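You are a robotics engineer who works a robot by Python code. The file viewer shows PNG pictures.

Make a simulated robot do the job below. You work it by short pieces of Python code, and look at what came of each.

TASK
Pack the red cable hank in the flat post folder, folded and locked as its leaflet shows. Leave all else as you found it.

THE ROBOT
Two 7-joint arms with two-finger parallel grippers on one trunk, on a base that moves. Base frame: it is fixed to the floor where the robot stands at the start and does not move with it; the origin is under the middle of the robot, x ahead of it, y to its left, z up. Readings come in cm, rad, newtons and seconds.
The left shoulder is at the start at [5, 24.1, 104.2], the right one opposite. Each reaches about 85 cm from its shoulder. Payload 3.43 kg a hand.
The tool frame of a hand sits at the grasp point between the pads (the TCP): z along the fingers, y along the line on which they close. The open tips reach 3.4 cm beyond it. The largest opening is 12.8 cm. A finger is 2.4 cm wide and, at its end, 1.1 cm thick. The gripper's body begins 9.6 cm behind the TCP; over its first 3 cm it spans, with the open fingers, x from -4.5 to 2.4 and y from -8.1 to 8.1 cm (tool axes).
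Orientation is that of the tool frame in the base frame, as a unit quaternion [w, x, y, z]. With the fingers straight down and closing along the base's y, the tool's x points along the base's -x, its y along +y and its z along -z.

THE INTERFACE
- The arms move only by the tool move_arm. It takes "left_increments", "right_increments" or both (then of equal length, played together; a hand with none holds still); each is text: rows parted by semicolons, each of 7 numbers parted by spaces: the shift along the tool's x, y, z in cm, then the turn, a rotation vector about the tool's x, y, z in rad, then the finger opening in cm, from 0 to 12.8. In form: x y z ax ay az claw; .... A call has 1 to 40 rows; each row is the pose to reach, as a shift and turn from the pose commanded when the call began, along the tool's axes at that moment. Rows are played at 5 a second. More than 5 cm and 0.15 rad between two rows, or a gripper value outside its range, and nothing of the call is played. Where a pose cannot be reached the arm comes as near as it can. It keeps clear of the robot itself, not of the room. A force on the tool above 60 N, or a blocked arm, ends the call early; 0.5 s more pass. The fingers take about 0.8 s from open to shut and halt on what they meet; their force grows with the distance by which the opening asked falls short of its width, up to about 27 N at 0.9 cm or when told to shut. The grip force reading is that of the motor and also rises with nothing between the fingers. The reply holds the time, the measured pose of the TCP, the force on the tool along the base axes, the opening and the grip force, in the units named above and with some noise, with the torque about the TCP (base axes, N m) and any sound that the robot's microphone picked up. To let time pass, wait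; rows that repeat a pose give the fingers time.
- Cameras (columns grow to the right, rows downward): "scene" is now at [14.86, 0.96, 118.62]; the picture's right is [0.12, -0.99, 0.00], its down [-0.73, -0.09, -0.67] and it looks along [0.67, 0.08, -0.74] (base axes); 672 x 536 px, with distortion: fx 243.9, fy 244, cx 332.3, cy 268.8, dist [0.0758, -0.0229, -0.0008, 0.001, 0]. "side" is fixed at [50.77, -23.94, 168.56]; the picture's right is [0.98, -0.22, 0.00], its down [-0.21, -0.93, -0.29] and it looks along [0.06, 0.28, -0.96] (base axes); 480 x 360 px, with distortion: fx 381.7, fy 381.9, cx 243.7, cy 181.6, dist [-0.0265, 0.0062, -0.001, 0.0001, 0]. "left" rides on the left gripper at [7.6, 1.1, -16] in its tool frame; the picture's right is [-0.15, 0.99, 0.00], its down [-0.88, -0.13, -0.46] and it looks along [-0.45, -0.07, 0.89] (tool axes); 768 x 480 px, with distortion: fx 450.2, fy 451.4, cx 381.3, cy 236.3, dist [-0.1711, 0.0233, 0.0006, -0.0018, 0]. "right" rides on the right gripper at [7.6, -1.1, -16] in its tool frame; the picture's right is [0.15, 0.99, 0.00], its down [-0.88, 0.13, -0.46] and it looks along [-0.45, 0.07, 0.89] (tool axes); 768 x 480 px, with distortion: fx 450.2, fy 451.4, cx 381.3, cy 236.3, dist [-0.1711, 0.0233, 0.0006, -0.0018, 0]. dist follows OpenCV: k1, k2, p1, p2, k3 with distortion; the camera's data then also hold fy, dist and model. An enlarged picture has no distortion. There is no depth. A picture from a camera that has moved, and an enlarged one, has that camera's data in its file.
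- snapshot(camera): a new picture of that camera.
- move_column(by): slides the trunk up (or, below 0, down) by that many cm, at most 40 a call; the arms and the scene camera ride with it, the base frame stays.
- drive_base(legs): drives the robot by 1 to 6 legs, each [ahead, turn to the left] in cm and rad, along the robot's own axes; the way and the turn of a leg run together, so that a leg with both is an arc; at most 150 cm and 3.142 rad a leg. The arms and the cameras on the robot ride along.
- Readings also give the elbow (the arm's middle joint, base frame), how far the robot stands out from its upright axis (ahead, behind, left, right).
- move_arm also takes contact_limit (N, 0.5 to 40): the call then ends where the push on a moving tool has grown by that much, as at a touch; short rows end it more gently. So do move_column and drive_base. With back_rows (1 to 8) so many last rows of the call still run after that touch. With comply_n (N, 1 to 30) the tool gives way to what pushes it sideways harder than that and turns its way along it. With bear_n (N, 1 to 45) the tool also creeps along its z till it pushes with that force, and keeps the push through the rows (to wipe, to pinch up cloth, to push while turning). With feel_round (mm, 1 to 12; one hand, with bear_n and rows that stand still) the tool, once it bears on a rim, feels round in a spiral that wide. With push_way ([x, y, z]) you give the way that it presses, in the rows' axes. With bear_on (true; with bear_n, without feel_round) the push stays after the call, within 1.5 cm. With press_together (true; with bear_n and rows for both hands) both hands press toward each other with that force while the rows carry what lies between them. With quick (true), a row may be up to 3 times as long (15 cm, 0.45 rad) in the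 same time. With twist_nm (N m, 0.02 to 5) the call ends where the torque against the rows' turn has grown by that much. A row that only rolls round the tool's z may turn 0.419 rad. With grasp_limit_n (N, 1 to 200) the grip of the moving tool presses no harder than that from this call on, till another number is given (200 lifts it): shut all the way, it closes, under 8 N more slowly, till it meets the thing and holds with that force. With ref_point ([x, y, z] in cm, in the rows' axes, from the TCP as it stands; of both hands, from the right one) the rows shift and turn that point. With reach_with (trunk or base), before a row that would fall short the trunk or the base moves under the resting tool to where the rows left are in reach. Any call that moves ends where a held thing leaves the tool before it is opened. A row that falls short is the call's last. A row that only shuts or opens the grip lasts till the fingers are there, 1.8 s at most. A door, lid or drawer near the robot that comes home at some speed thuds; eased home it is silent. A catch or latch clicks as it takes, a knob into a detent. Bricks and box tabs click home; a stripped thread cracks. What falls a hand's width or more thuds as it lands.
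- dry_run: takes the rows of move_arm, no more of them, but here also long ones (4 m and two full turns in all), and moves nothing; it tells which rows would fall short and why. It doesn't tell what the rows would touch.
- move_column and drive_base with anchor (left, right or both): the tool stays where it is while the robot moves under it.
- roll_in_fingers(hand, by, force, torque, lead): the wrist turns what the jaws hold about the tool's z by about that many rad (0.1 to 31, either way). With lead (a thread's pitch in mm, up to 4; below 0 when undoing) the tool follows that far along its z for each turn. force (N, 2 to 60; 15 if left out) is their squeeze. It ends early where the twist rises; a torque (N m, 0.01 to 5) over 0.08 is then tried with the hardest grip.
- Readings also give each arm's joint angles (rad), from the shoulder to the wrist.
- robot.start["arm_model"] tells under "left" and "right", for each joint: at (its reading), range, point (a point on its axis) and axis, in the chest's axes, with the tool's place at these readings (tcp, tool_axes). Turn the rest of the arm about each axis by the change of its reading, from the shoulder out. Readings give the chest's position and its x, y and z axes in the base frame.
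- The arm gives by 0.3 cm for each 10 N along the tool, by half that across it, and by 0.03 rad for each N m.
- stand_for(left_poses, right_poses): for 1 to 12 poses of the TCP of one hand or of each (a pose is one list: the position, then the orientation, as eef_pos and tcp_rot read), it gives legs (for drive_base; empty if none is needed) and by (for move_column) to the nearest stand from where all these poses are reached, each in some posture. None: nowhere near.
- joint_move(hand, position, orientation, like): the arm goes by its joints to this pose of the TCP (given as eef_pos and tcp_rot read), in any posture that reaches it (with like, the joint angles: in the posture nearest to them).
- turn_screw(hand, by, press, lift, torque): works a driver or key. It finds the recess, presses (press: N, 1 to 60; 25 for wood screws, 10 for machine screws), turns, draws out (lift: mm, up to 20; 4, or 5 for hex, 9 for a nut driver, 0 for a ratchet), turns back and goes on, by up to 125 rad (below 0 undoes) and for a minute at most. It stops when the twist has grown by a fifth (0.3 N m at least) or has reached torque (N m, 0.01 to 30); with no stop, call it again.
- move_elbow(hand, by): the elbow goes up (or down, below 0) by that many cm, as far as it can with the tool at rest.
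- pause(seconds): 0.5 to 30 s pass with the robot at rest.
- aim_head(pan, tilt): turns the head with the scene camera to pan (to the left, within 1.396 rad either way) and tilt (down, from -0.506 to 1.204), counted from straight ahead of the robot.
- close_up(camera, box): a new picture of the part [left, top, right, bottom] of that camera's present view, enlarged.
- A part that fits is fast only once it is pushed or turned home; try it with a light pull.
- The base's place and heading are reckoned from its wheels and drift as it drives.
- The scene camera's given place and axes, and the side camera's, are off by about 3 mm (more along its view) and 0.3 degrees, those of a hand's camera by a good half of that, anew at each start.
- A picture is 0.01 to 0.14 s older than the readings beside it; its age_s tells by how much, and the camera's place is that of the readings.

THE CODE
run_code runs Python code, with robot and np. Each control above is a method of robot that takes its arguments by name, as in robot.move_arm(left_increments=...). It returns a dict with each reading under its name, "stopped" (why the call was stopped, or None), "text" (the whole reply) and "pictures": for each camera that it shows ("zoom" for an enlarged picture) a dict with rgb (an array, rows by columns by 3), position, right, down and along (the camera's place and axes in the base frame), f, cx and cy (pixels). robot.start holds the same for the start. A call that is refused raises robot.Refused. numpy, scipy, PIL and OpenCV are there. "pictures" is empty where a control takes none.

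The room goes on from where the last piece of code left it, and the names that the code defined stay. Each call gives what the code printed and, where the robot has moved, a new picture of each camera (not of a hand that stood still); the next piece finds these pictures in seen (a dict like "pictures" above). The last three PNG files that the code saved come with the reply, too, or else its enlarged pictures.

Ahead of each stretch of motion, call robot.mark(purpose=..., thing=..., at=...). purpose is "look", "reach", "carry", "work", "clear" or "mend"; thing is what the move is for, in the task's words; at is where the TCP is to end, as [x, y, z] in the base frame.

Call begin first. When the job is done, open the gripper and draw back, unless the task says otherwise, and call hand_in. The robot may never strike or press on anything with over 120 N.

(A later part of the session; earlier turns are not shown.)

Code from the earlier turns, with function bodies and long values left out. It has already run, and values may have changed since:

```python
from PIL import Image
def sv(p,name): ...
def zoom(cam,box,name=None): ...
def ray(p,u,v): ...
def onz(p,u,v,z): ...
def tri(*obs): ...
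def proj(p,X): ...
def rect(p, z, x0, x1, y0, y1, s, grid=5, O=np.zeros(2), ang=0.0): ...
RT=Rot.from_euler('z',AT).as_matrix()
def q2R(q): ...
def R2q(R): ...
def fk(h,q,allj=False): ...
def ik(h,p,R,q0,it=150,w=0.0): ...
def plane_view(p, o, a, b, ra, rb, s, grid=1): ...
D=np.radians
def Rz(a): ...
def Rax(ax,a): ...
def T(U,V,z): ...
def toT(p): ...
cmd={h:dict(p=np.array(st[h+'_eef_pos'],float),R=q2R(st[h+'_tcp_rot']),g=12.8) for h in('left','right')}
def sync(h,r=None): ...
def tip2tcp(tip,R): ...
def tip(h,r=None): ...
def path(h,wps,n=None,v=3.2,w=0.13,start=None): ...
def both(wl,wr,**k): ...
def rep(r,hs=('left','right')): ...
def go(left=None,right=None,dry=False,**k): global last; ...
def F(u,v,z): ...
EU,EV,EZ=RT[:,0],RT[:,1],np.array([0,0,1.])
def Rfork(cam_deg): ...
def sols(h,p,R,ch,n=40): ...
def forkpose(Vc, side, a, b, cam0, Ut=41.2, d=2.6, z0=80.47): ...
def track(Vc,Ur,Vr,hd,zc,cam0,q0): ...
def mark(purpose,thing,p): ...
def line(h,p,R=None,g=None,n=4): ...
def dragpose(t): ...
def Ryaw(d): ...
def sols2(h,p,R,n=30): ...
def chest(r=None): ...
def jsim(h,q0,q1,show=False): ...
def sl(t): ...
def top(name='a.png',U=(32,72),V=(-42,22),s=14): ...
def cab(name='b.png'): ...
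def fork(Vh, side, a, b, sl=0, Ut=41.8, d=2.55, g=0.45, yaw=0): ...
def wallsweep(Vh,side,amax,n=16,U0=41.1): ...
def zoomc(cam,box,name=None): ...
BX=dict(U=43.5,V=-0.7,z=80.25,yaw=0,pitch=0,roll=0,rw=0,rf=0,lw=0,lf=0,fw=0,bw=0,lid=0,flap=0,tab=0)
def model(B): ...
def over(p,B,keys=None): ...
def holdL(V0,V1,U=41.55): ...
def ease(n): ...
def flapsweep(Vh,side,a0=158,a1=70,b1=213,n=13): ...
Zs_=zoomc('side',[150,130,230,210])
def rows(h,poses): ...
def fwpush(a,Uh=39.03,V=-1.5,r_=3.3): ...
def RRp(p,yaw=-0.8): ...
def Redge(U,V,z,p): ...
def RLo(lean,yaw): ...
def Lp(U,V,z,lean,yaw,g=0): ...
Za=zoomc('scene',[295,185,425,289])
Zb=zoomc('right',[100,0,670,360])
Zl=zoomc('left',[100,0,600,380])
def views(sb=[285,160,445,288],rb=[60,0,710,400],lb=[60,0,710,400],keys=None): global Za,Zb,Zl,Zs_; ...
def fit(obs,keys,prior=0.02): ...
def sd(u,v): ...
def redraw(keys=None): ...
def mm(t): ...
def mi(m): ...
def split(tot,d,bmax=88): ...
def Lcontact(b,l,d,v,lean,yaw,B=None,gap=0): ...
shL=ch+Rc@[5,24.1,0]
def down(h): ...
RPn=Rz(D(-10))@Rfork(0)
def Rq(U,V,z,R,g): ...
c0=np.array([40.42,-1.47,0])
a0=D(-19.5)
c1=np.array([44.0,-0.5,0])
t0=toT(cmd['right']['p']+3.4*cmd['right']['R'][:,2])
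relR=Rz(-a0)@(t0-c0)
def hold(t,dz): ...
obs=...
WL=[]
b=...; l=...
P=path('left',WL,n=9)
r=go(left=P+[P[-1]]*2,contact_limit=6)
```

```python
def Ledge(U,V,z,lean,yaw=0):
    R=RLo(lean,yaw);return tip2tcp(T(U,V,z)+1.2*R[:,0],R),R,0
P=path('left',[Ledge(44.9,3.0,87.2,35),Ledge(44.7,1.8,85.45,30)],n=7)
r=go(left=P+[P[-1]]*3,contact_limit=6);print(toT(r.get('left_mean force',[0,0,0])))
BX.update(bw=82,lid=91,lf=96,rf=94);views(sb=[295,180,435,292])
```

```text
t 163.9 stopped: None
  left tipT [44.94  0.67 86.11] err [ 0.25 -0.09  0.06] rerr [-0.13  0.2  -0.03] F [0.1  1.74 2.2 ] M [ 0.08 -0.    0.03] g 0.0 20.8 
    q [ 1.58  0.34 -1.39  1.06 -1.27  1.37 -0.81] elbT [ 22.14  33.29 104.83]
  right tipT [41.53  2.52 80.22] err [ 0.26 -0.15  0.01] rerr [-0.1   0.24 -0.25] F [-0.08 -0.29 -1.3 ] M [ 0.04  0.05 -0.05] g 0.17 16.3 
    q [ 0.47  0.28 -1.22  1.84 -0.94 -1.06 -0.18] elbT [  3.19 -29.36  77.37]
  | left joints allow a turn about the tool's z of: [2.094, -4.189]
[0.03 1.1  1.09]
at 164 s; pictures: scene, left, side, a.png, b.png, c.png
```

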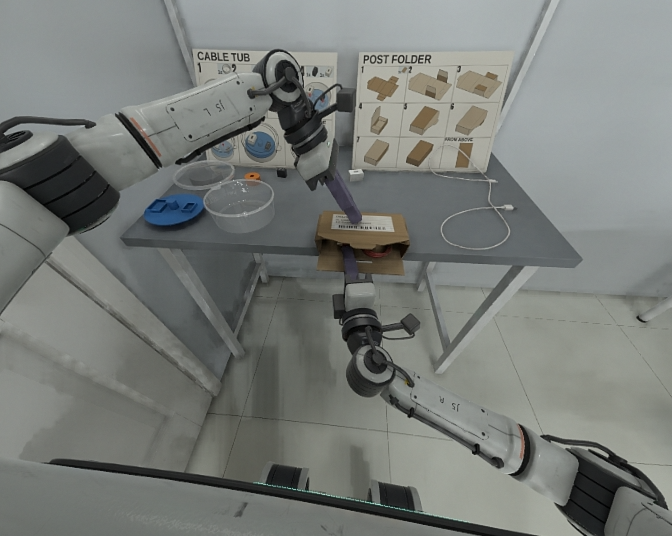

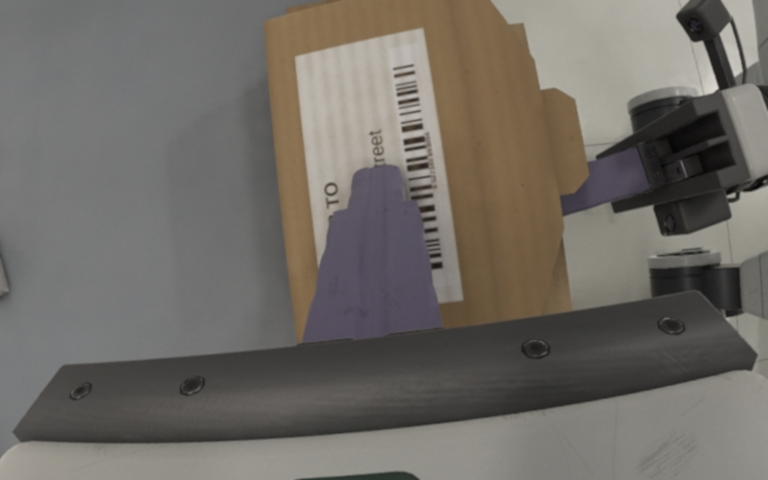

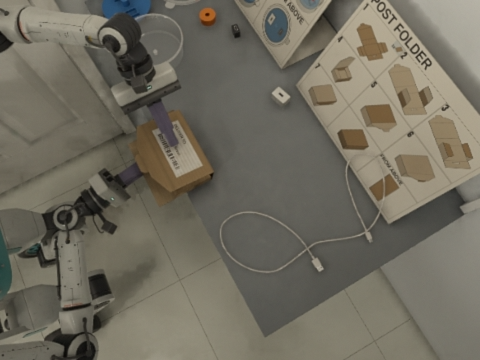

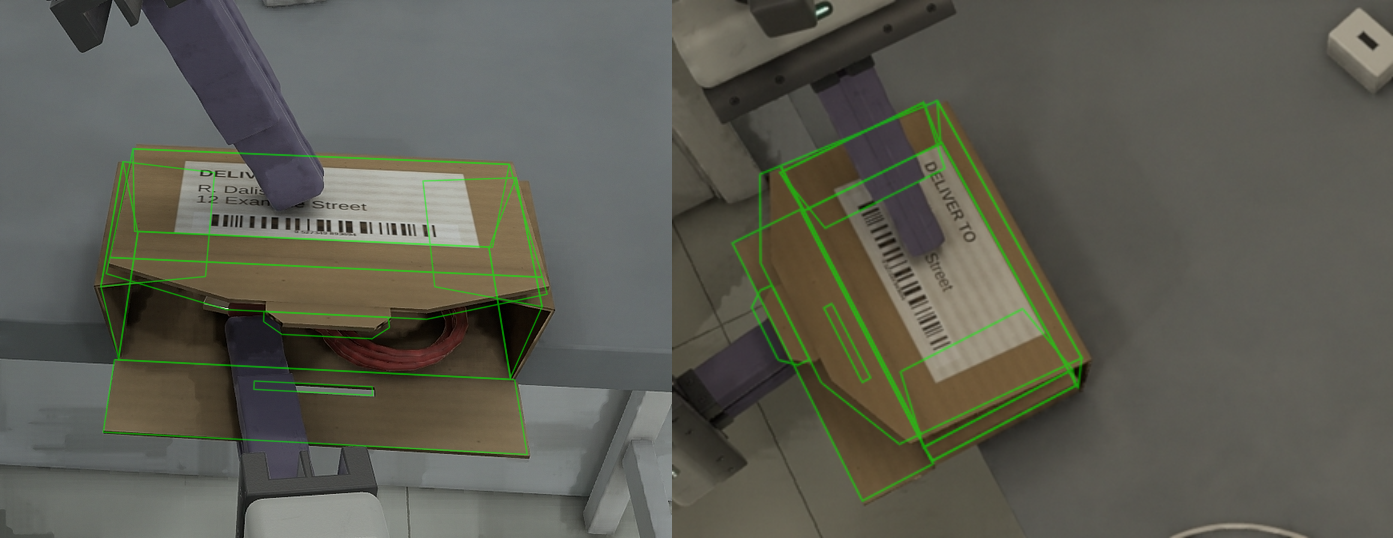

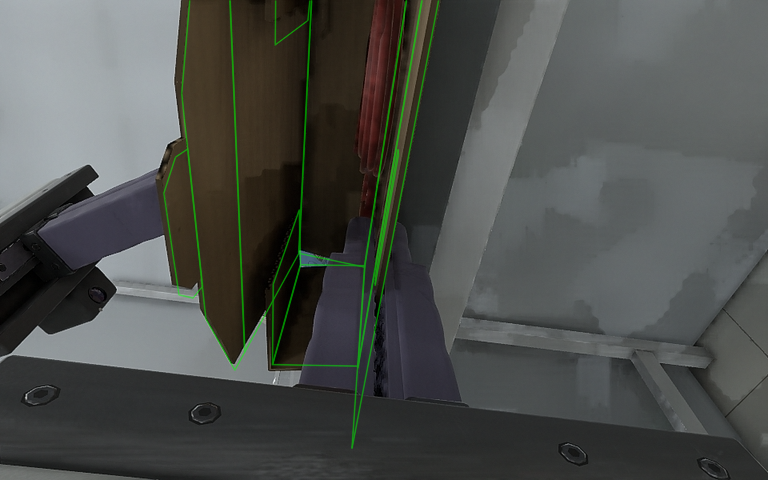

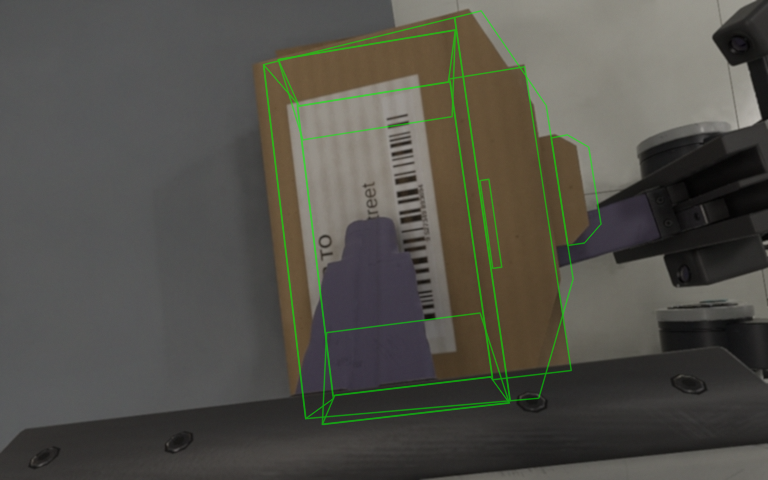

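```python
R0=Rfork(0);Rh=cmd['right']['R'].copy();p=cmd['right']['p'].copy()
PLl=line('left',Ledge(44.5,1.8,85.2,30)[0],n=3)
P=[(p,Rh,0),(p,Rh,0),(p,Rh,1.5),(p+[0,0,0.2],Rh,2.4)]
P+=path('right',[Rq(37,1.9,81.0,Rz(D(7))@R0,2.6),Rq(33.6,1.2,80.8,Rz(D(3))@R0,2.4),Rq(33.2,0.8,78.6,R0,0),Rq(34.6,0.8,78.2,R0,0),Rq(35.9,0.8,78.5,R0,0)],start=P[-1],n=12)
PLl+=[PLl[-1]]*(len(P)-3)
mark('reach','front wall of the post folder',P[-1][0]);r=go(left=PLl,right=P)
BX.update(fw=15,bw=80,lid=96,lw=82,rw=82,lf=98,rf=98);views(sb=[295,180,435,292])
```

```text
t 167.4 stopped: None
  left tipT [44.6   0.69 85.93] err [ 0.11 -0.07  0.13] rerr [-0.13  0.2  -0.03] F [ 0.65 -0.61  0.1 ] M [-0.02  0.01 -0.04] g 0.0 21.2 
    q [ 1.57  0.35 -1.4   1.09 -1.27  1.36 -0.81] elbT [ 22.19  33.93 104.68]
  right tipT [36.03  0.64 78.46] err [ 0.13 -0.12 -0.02] rerr [-0.18  0.37 -0.54] F [ 0.11 -0.34 -0.4 ] M [-0.02 -0.02  0.02] g 0.02 11.5 
    q [ 0.33  0.22 -1.26  1.87 -1.13 -1.28 -0.19] elbT [ -0.39 -26.91  75.3 ]
  | left joints allow a turn about the tool's z of: [2.094, -4.189]
  | right joints allow a turn about the tool's z of: [1.745, -4.014]
at 167 s; pictures: scene, right, left, side, a.png, b.png, c.png
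```

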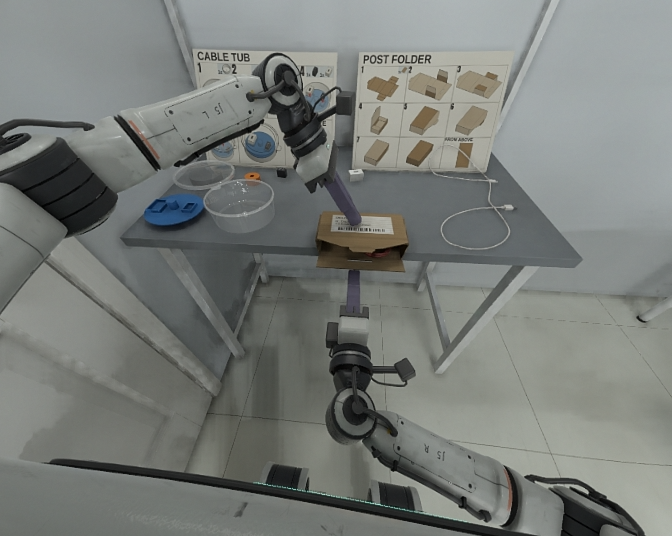

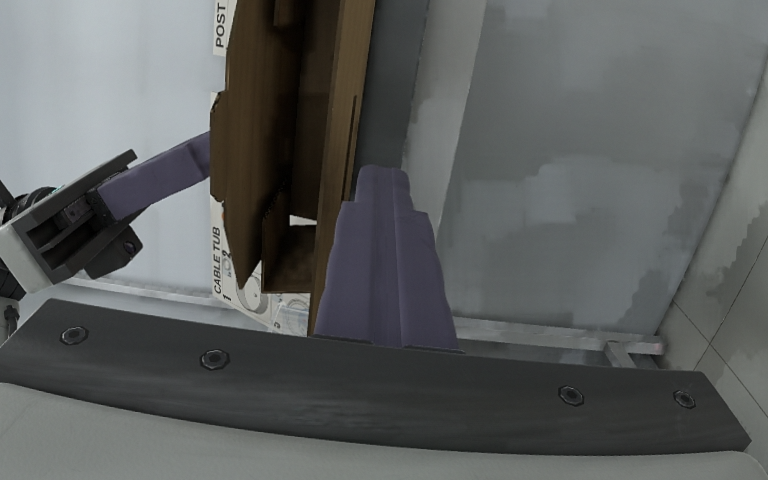

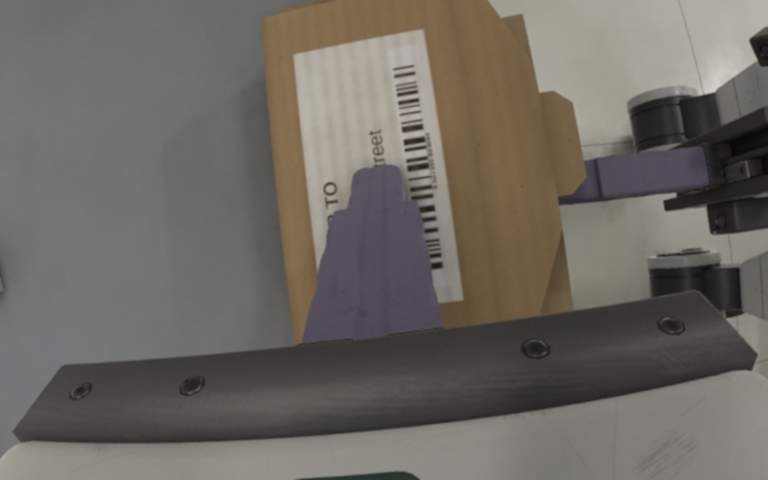

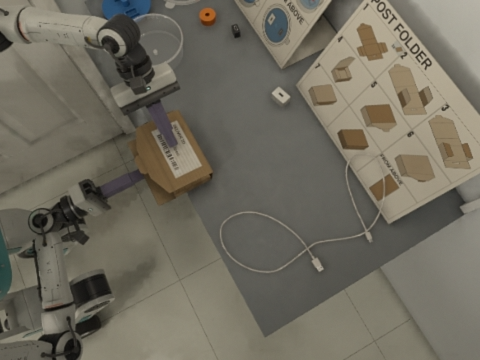

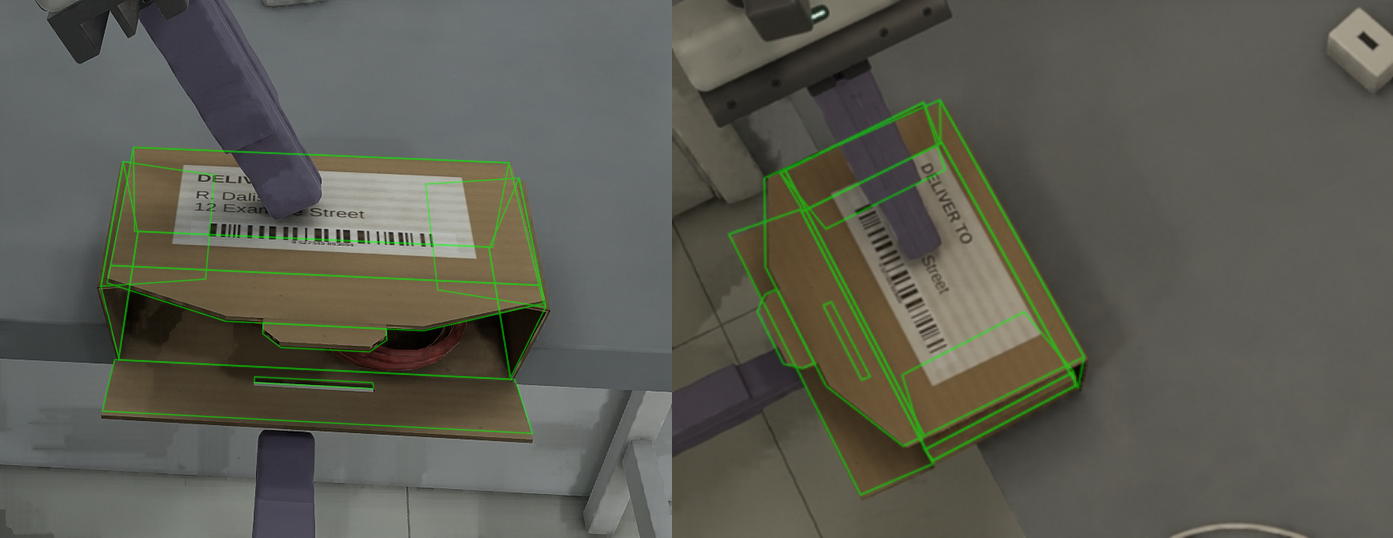

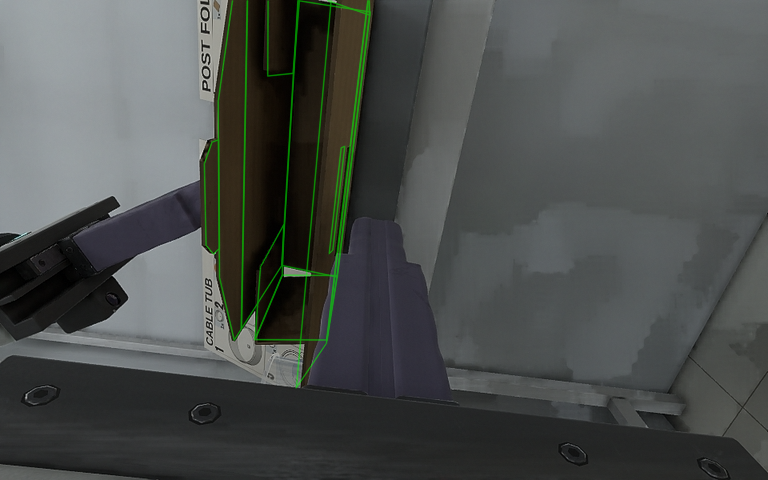

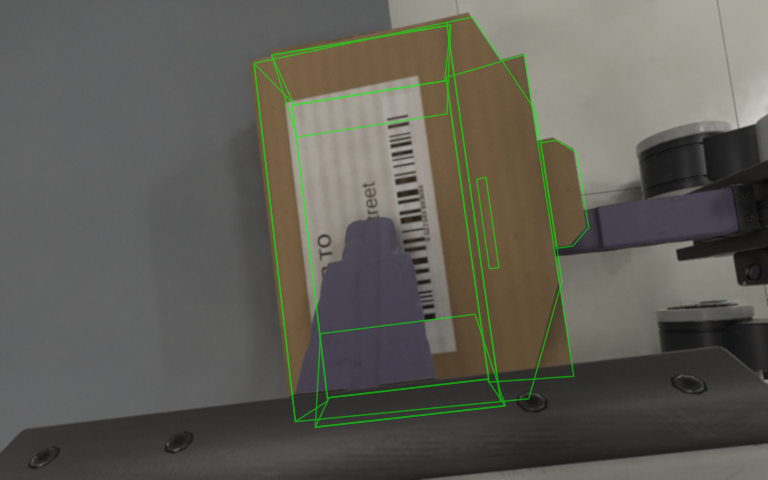

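```python
def fwpush2(a,Uh=39.33,V=0.8,r_=3.3):
    e=np.array([Uh-r_*np.cos(D(a))-0.2*np.sin(D(a)),V,80.25+r_*np.sin(D(a))-0.2*np.cos(D(a))])
    return Rq(*(e-[0,0,1.0]),R0,0)
P=[fwpush2(88*t) for t in ease(10)]
mark('work','fold up the front wall of the post folder',P[-1][0]);r=go(right=P+[P[-1]]*3,contact_limit=10);print(toT(r.get('right_mean force',[0,0,0])),toT(r.get('left_mean force',[0,0,0])))
BX.update(fw=86);views(sb=[295,180,435,292])
```

```text
t 170.5 stopped: None
  left tipT [44.63  0.67 85.94] err [ 0.14 -0.08  0.14] rerr [-0.28  0.22 -0.03] F [ 0.97 -0.6   2.2 ] M [-0.03 -0.02  0.  ] g 0.0 21.6 
    q [ 1.57  0.36 -1.4   1.09 -1.27  1.36 -0.81] elbT [ 22.38  33.73 104.41]
  right tipT [39.21  0.64 82.43] err [ 0.2  -0.13 -0.08] rerr [-0.21  0.55 -0.48] F [-1.32 -0.24 -1.6 ] M [-0.02  0.05  0.02] g 0.02 12.1 
    q [ 0.41  0.19 -1.2   1.9  -1.   -1.27 -0.3 ] elbT [  2.1  -26.63  76.15]
  | right joints allow a turn about the tool's z of: [1.745, -4.014]
[-1.69  0.18 -1.18] [ 1.44 -0.18  1.39]
at 171 s; pictures: scene, right, side, a.png, b.png, c.png
```

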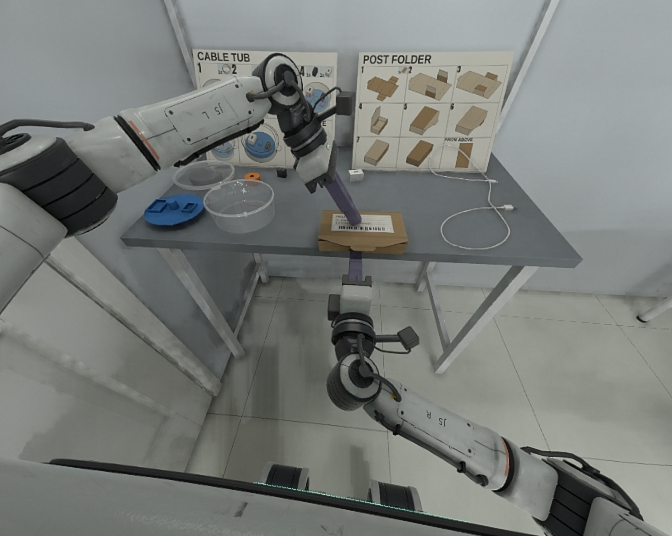

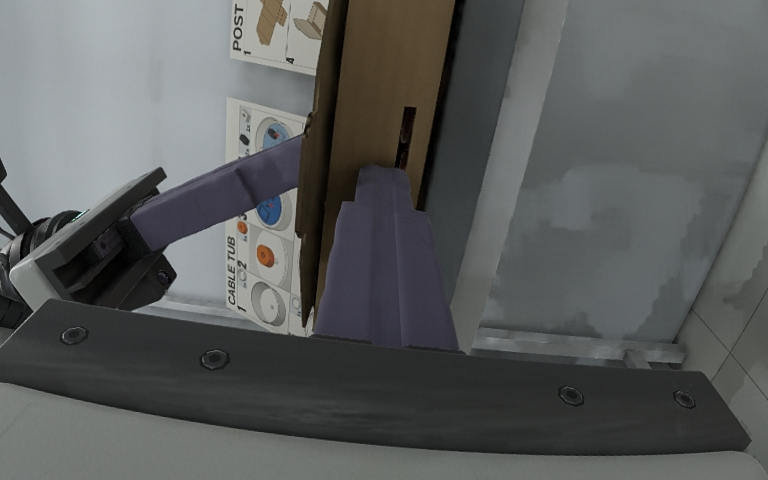

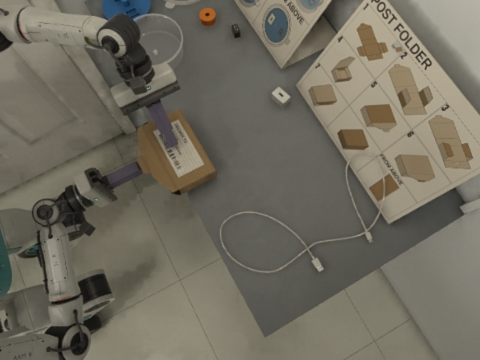

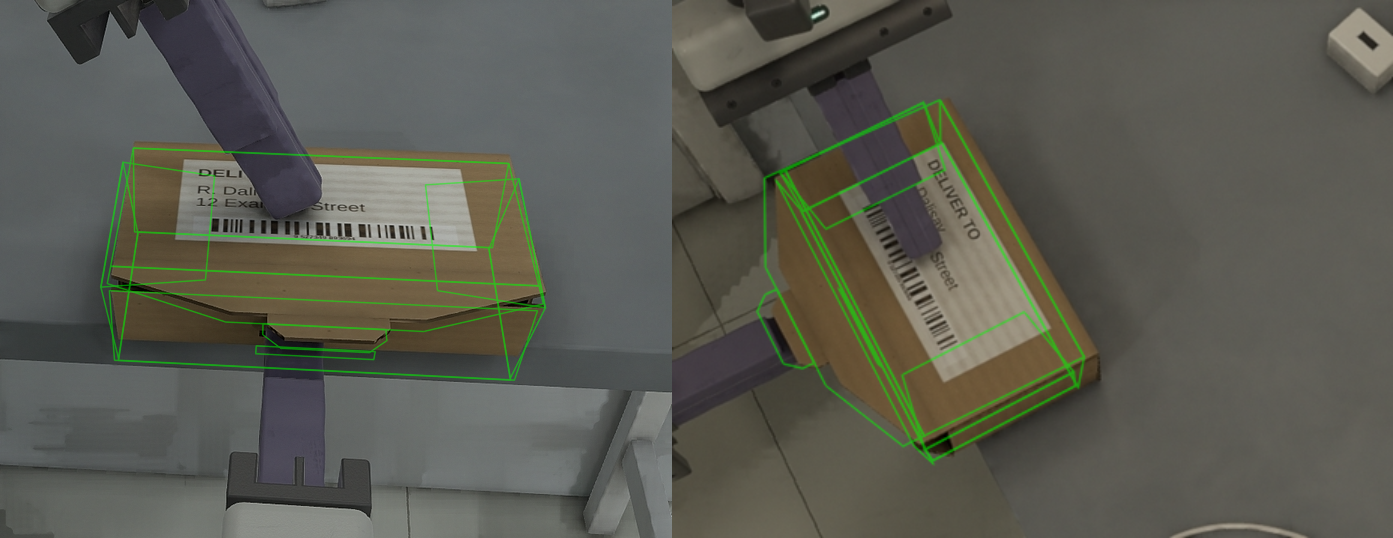

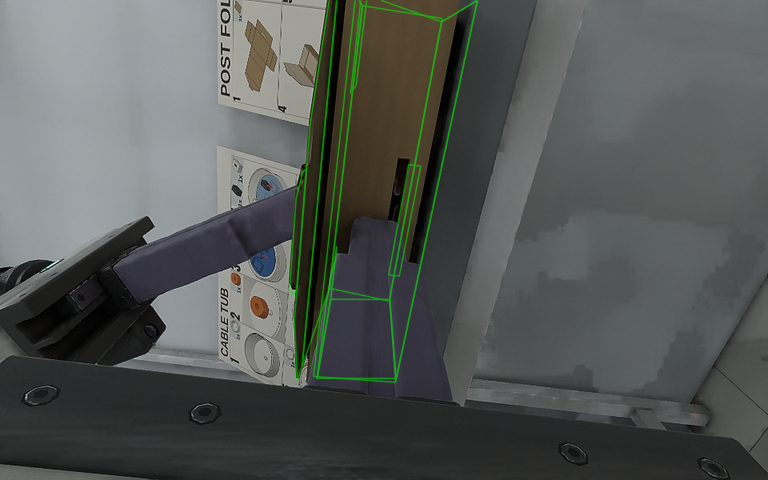

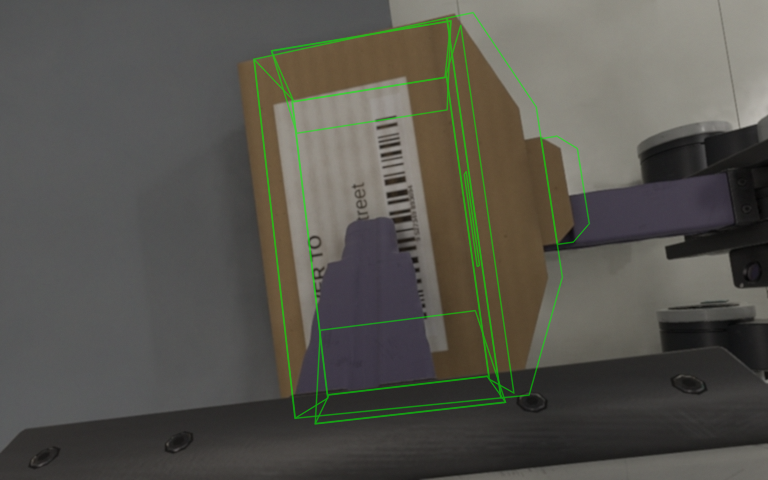

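```python
c=cmd['left'];r=go(left=[(c['p'],c['R'],0)]*3,bear_n=3.5,bear_on=True,push_way=down('left'))
P=[Rq(U,0.8,z,R0,0) for U,z in[(39.3,82.45),(39.7,82.4),(40.1,82.35),(40.5,82.3),(40.9,82.3),(41.1,82.3)]]
mark('work','fold up the front wall of the post folder',P[-1][0]);r=go(right=P+[P[-1]]*3,contact_limit=10);print(toT(r.get('right_mean force',[0,0,0])),toT(r.get('left_mean force',[0,0,0])))
BX.update(U=46.2,fw=89,bw=90,lid=90,lw=90,rw=90,lf=90,rf=90);views(sb=[295,180,435,292])
```

```text
t 171.3 stopped: None
  left tipT [44.63  0.67 85.89] err [ 0.14 -0.08  0.09] rerr [-0.28  0.22 -0.03] F [ 1.33 -0.08  3.1 ] M [-0.02 -0.04 -0.03] g 0.0 21.3 
    q [ 1.57  0.36 -1.4   1.09 -1.27  1.36 -0.81] elbT [ 22.33  33.69 104.69]
  right tipT [39.2   0.63 82.4 ] err [ 0.19 -0.14 -0.11] rerr [-0.21  0.55 -0.48] F [-0.88 -0.16 -1.7 ] M [-0.01  0.05  0.07] g 0.02 11.6 
    q [ 0.41  0.19 -1.2   1.9  -1.   -1.27 -0.3 ] elbT [  2.1  -26.63  76.15]
  | left joints allow a turn about the tool's z of: [2.094, -4.189]
t 173.6 stopped: None
  left tipT [44.48  0.88 85.37] err [-0.01  0.12 -0.43] rerr [-0.13  0.2  -0.03] F [0.98 0.86 1.9 ] M [-0.01 -0.03  0.03] g 0.0 21.8 
    q [ 1.57  0.36 -1.4   1.09 -1.28  1.35 -0.81] elbT [ 21.8   33.76 104.24]
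  right tipT [41.36  0.7  82.23] err [ 0.26 -0.07 -0.04] rerr [-0.21  0.55 -0.48] F [-1.13 -0.29 -1.1 ] M [-0.02  0.04  0.01] g 0.02 11.3 
    q [ 0.44  0.18 -1.17  1.84 -0.98 -1.23 -0.28] elbT [  2.96 -26.2   76.54]
  | right joints allow a turn about the tool's z of: [1.745, -4.014]
[-1.27  0.1  -1.87] [ 1.38 -0.17  1.9 ]
at 174 s; pictures: scene, right, left, side, a.png, b.png, c.png
```

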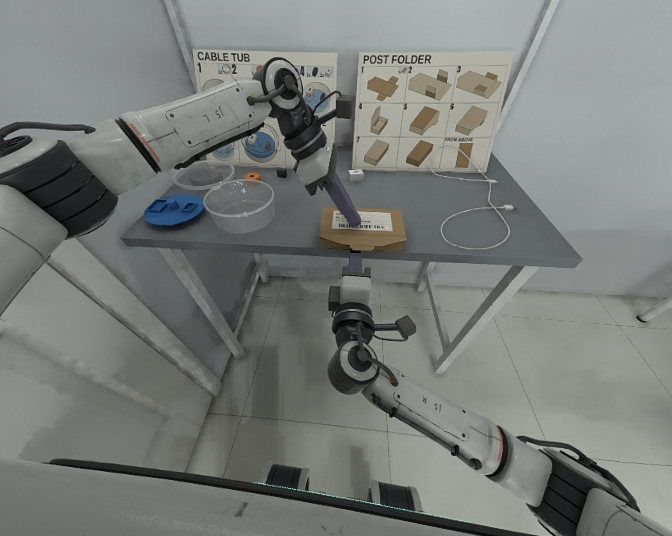

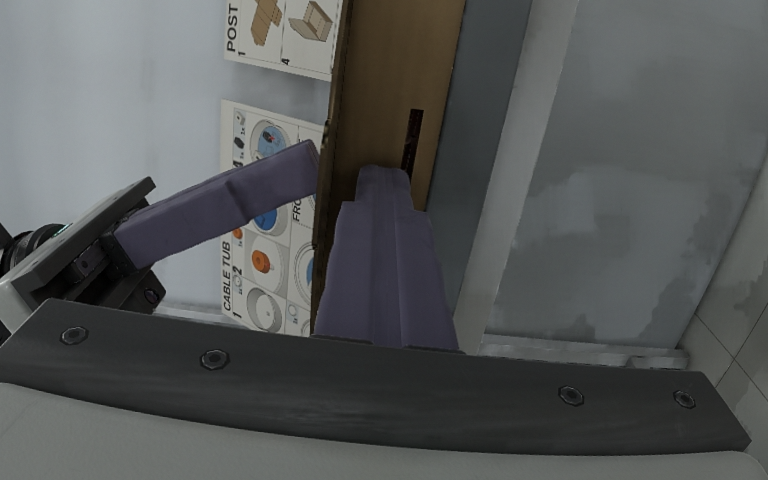

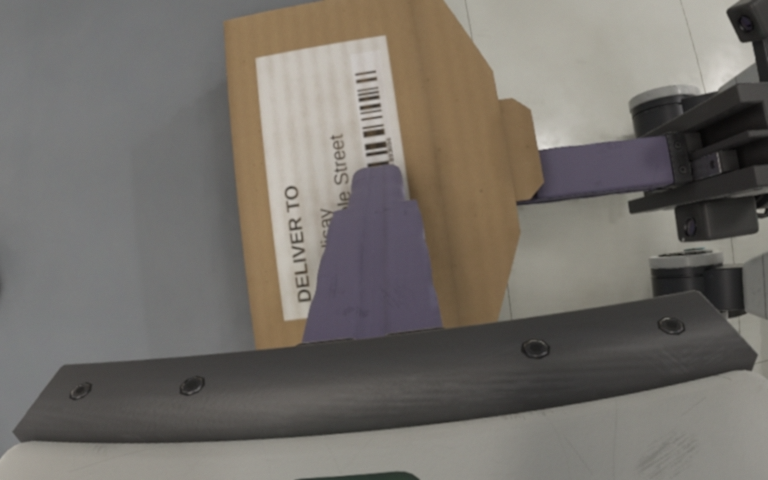

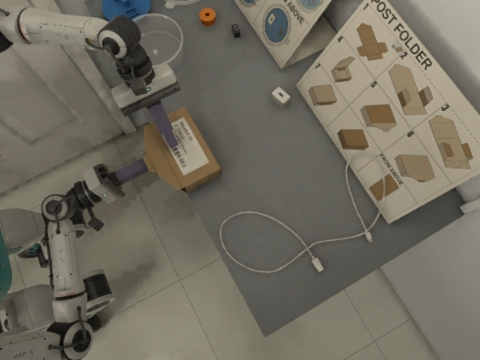

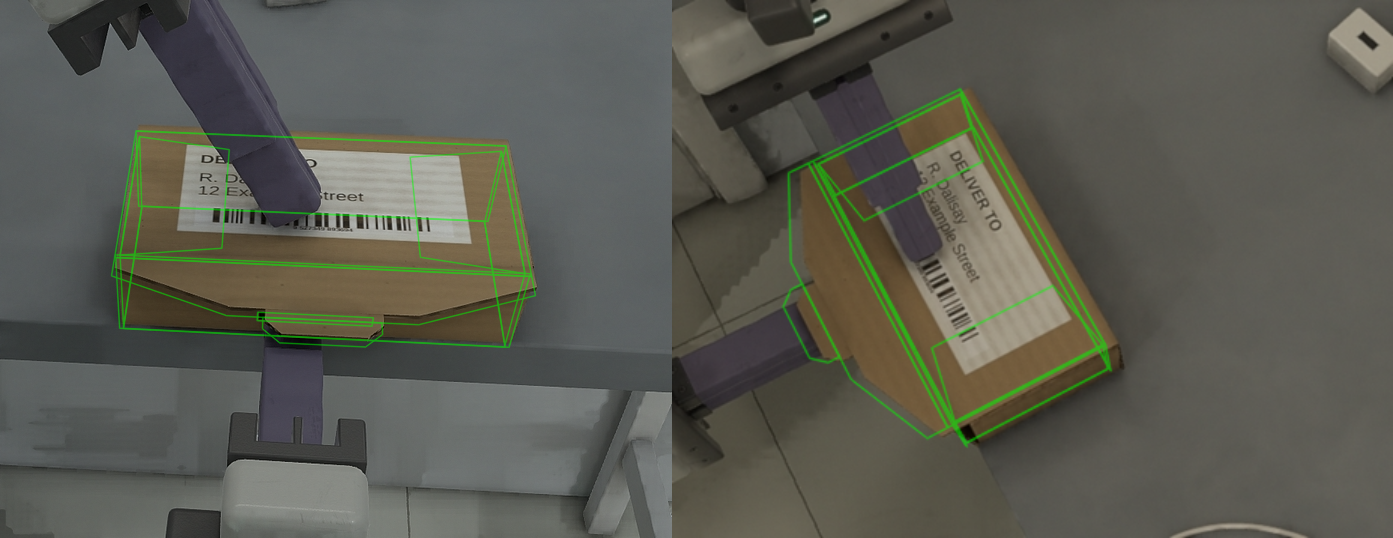

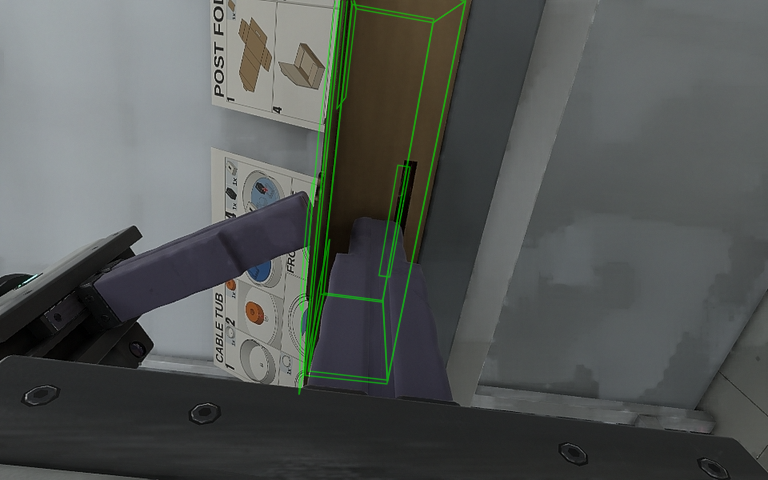

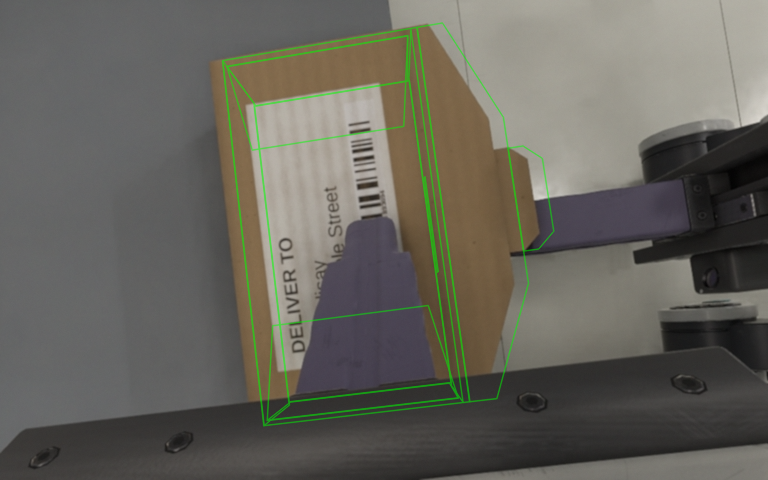

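```python
Zs_=zoomc('side',[160,140,235,200],'a.png');Zb=zoomc('right',[290,0,480,200]);Image.fromarray(np.rot90(Zb['rgb'],-1)).save('b.png')
Zb2=zoomc('right',[200,0,600,350])
Image.fromarray(np.vstack([plane_view(Zb2,T(U,0,0),-EV,EZ,(-6,12),(79,87),55) for U in(41.6,37)])).save('c.png')
```

```text
at 174 s; pictures: a.png, b.png, c.png
```

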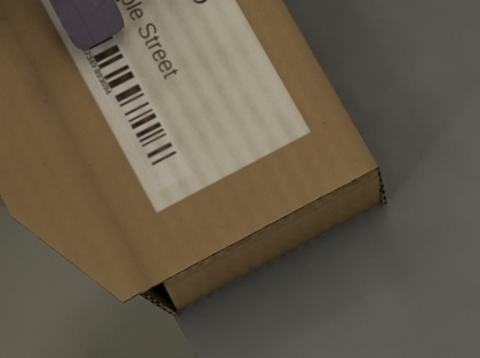

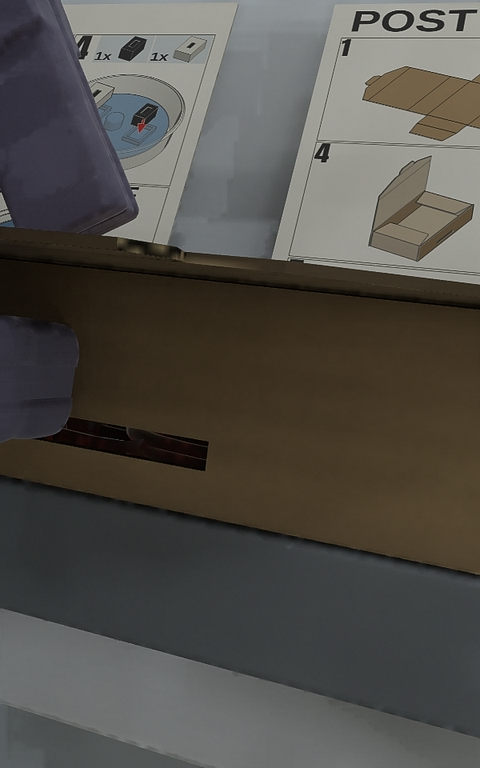

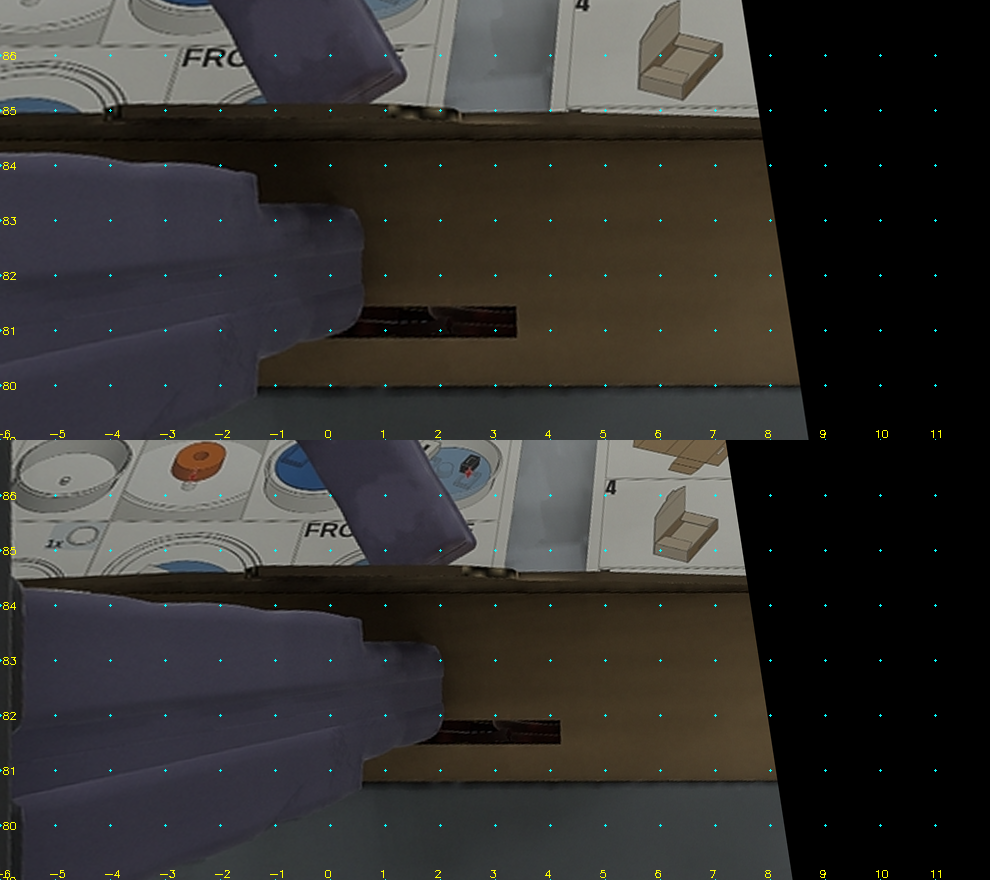

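```python
sync('left');c=cmd['left'];c['g']=0
r=go(left=[(c['p'],c['R'],0)]*4,bear_n=6,bear_on=True,push_way=down('left'))
P=[Rq(U,0.8,z,R0,0) for U,z in[(41.15,82.15),(41.35,82.1),(41.55,82.1),(41.75,82.1),(41.9,82.1)]]
r=go(right=P+[P[-1]]*4,contact_limit=10);print(toT(r.get('right_mean force',[0,0,0])),toT(r.get('left_mean force',[0,0,0])))
def corner():
    global Zs_,Zb
    Zs_=zoomc('side',[160,140,235,200],'a.png');Zb=zoomc('right',[200,0,600,350])
    Image.fromarray(plane_view(Zb,T(BX['U']-4.82,0,0),-EV,EZ,(-10,12),(79,88),48)).save('b.png');zoomc('scene',[305,190,425,286],'c.png')
BX.update(U=46.8,z=80.12);corner()
```

```text
t 174.6 stopped: None
  left tipT [44.48  0.88 85.35] err [ 0.    0.01 -0.02] rerr [-0.15  0.02 -0.01] F [0.68 1.26 5.1 ] M [ 0.02 -0.03  0.01] g 0.0 21.4 
    q [ 1.56  0.36 -1.4   1.09 -1.28  1.35 -0.81] elbT [ 21.89  33.77 104.65]
  right tipT [41.34  0.72 82.26] err [ 0.24 -0.05 -0.01] rerr [-0.21  0.55 -0.48] F [-1.83 -0.92 -0.9 ] M [0.04 0.07 0.03] g 0.02 12.1 
    q [ 0.44  0.18 -1.17  1.84 -0.98 -1.23 -0.28] elbT [  2.96 -26.2   76.54]
  | left joints allow a turn about the tool's z of: [2.094, -4.189]
t 176.6 stopped: None
  left tipT [44.52  0.89 85.34] err [ 0.04  0.02 -0.03] rerr [-0.16 -0.16 -0.05] F [1.46 0.72 5.4 ] M [-0.04 -0.03 -0.04] g 0.0 21.4 
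    q [ 1.56  0.36 -1.4   1.09 -1.28  1.35 -0.81] elbT [ 21.89  33.77 104.65]
  right tipT [41.99  0.87 82.3 ] err [0.09 0.1  0.22] rerr [-0.02  0.29 -0.48] F [-3.5  -1.99  0.2 ] M [ 0.01 -0.05  0.  ] g 0.02 11.5 
    q [ 0.45  0.17 -1.17  1.82 -0.98 -1.22 -0.27] elbT [  3.29 -26.02  76.76]
  | right joints allow a turn about the tool's z of: [1.745, -4.014]
[-3.78 -1.5   1.22] [1.55 0.53 5.54]
at 177 s; pictures: scene, right, side, a.png, b.png, c.png
```

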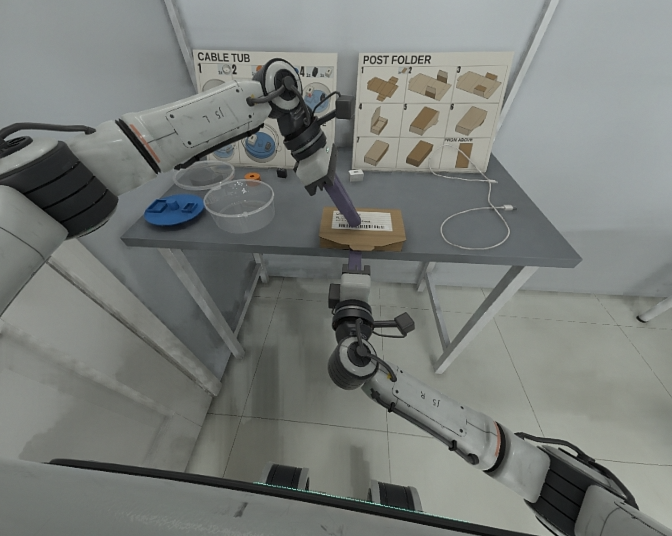

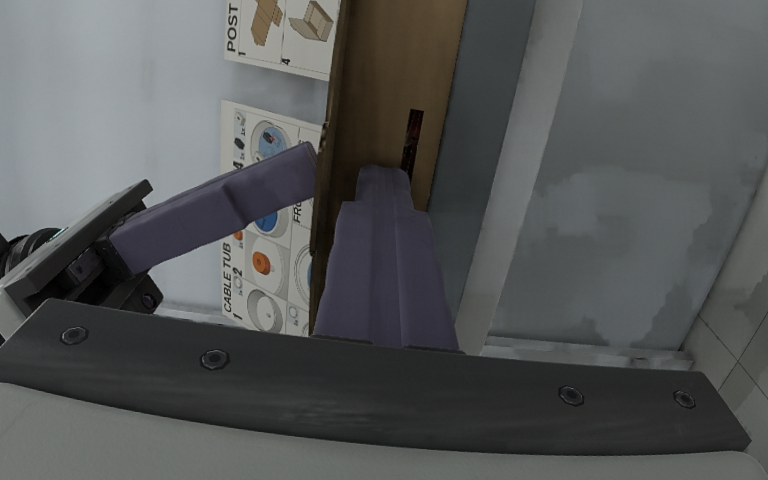

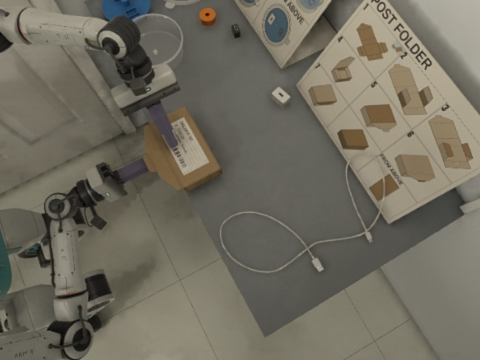

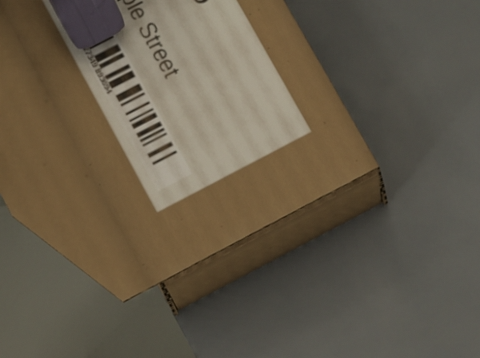

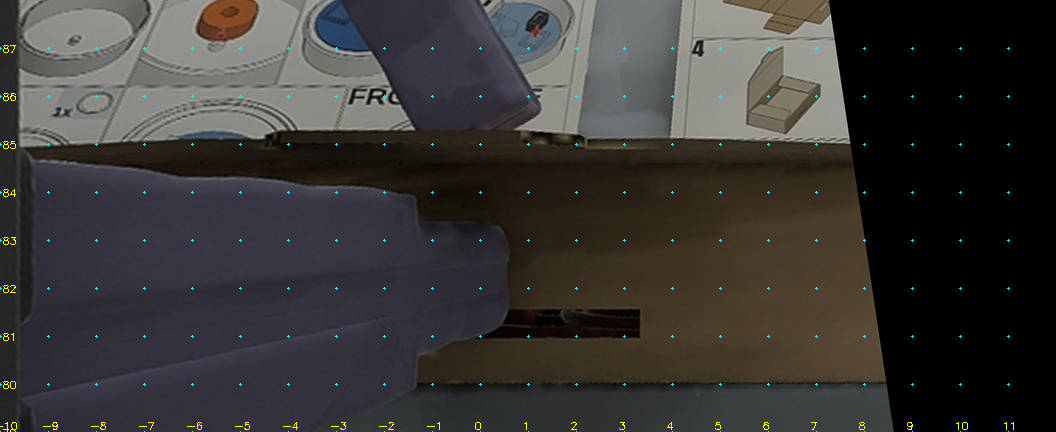

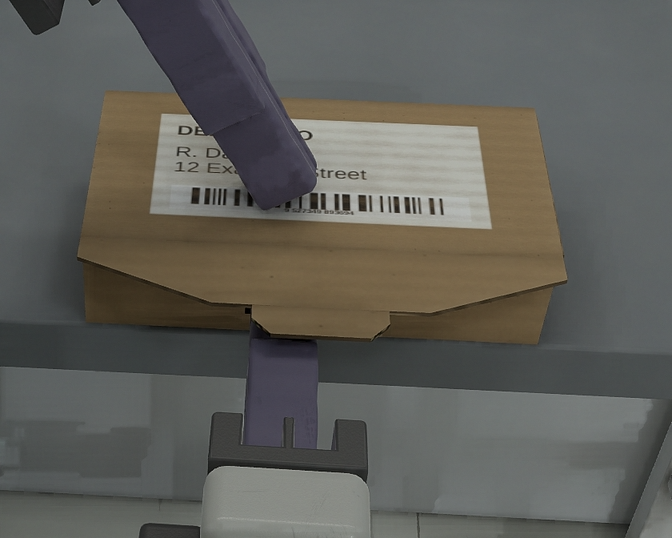

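```python
c=cmd['left'];r=go(left=[(c['p'],c['R'],0)]*3,bear_n=9,bear_on=True,push_way=down('left'))
G=4.6
def Rpad(U,zp,g=G,V=-0.65): return Rq(U,V,zp+g/2,R0,g)
P=path('right',[Rq(37.5,0.2,82.2,R0,0),Rq(35.4,-0.4,83.2,R0,1.0),Rpad(35.4,85.4),Rpad(36.6,86.5)],n=10)
mark('reach','locking tab of the post folder',Rpad(37.35,85.9)[0]);r=go(right=P);sync('right')
BX.update(U=46.8,V=-0.62,yaw=0.3,fw=90)
def tabview():
    global Za,Zb,Zl,Zs_
    def around(cam,X,w):
        p=robot.snapshot(camera=cam)['pictures'][cam];u,v=proj(p,X)[0];H,W=p['rgb'].shape[:2];h=w*H/W
        u=np.clip(u,w/2,W-w/2);v=np.clip(v,h/2,H-h/2);return zoomc(cam,[int(u-w/2),int(v-h/2),int(u+w/2),int(v+h/2)])
    X=T(39.3,-2,83.3)
    Za=around('scene',X,112);Zb=around('right',X,330);Zl=around('left',X,420);Zs_=around('side',X,90)
    redraw(['flap','tab','slot'])
tabview()
```

```text
t 177.4 stopped: None
  left tipT [44.54  0.89 85.34] err [ 0.05  0.03 -0.04] rerr [-0.29 -0.22 -0.01] F [0.63 1.07 7.5 ] M [-0.05 -0.05  0.01] g 0.0 21.0 
    q [ 1.56  0.36 -1.4   1.09 -1.28  1.35 -0.81] elbT [ 21.89  33.77 104.65]
  right tipT [42.01  0.88 82.3 ] err [0.11 0.11 0.22] rerr [-0.02  0.29 -0.48] F [-2.33 -0.46  0.  ] M [-0.01  0.01 -0.03] g 0.02 12.0 
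    q [ 0.45  0.17 -1.16  1.82 -0.98 -1.22 -0.27] elbT [  3.29 -26.02  76.76]
  | left joints allow a turn about the tool's z of: [2.094, -4.189]
t 180.4 stopped: None
  left tipT [44.53  0.88 85.34] err [ 0.05  0.02 -0.04] rerr [-0.36 -0.13 -0.04] F [0.79 0.91 8.3 ] M [-0.01 -0.02  0.  ] g 0.0 20.8 
    q [ 1.56  0.36 -1.4   1.09 -1.28  1.35 -0.81] elbT [ 21.89  33.77 104.65]
  right tipT [36.96 -0.76 88.84] err [ 0.36 -0.11  0.05] rerr [-0.39  0.11 -0.01] F [ 0.7 -0.1  0.3] M [-0.01  0.01 -0.02] g 4.65 0.1 
    q [ 0.41  0.2  -1.16  2.12 -0.93 -1.36 -0.51] elbT [  2.52 -26.73  76.33]
  | right joints allow a turn about the tool's z of: [1.396, -4.014]
at 180 s; pictures: scene, right, side, a.png, b.png, c.png
```

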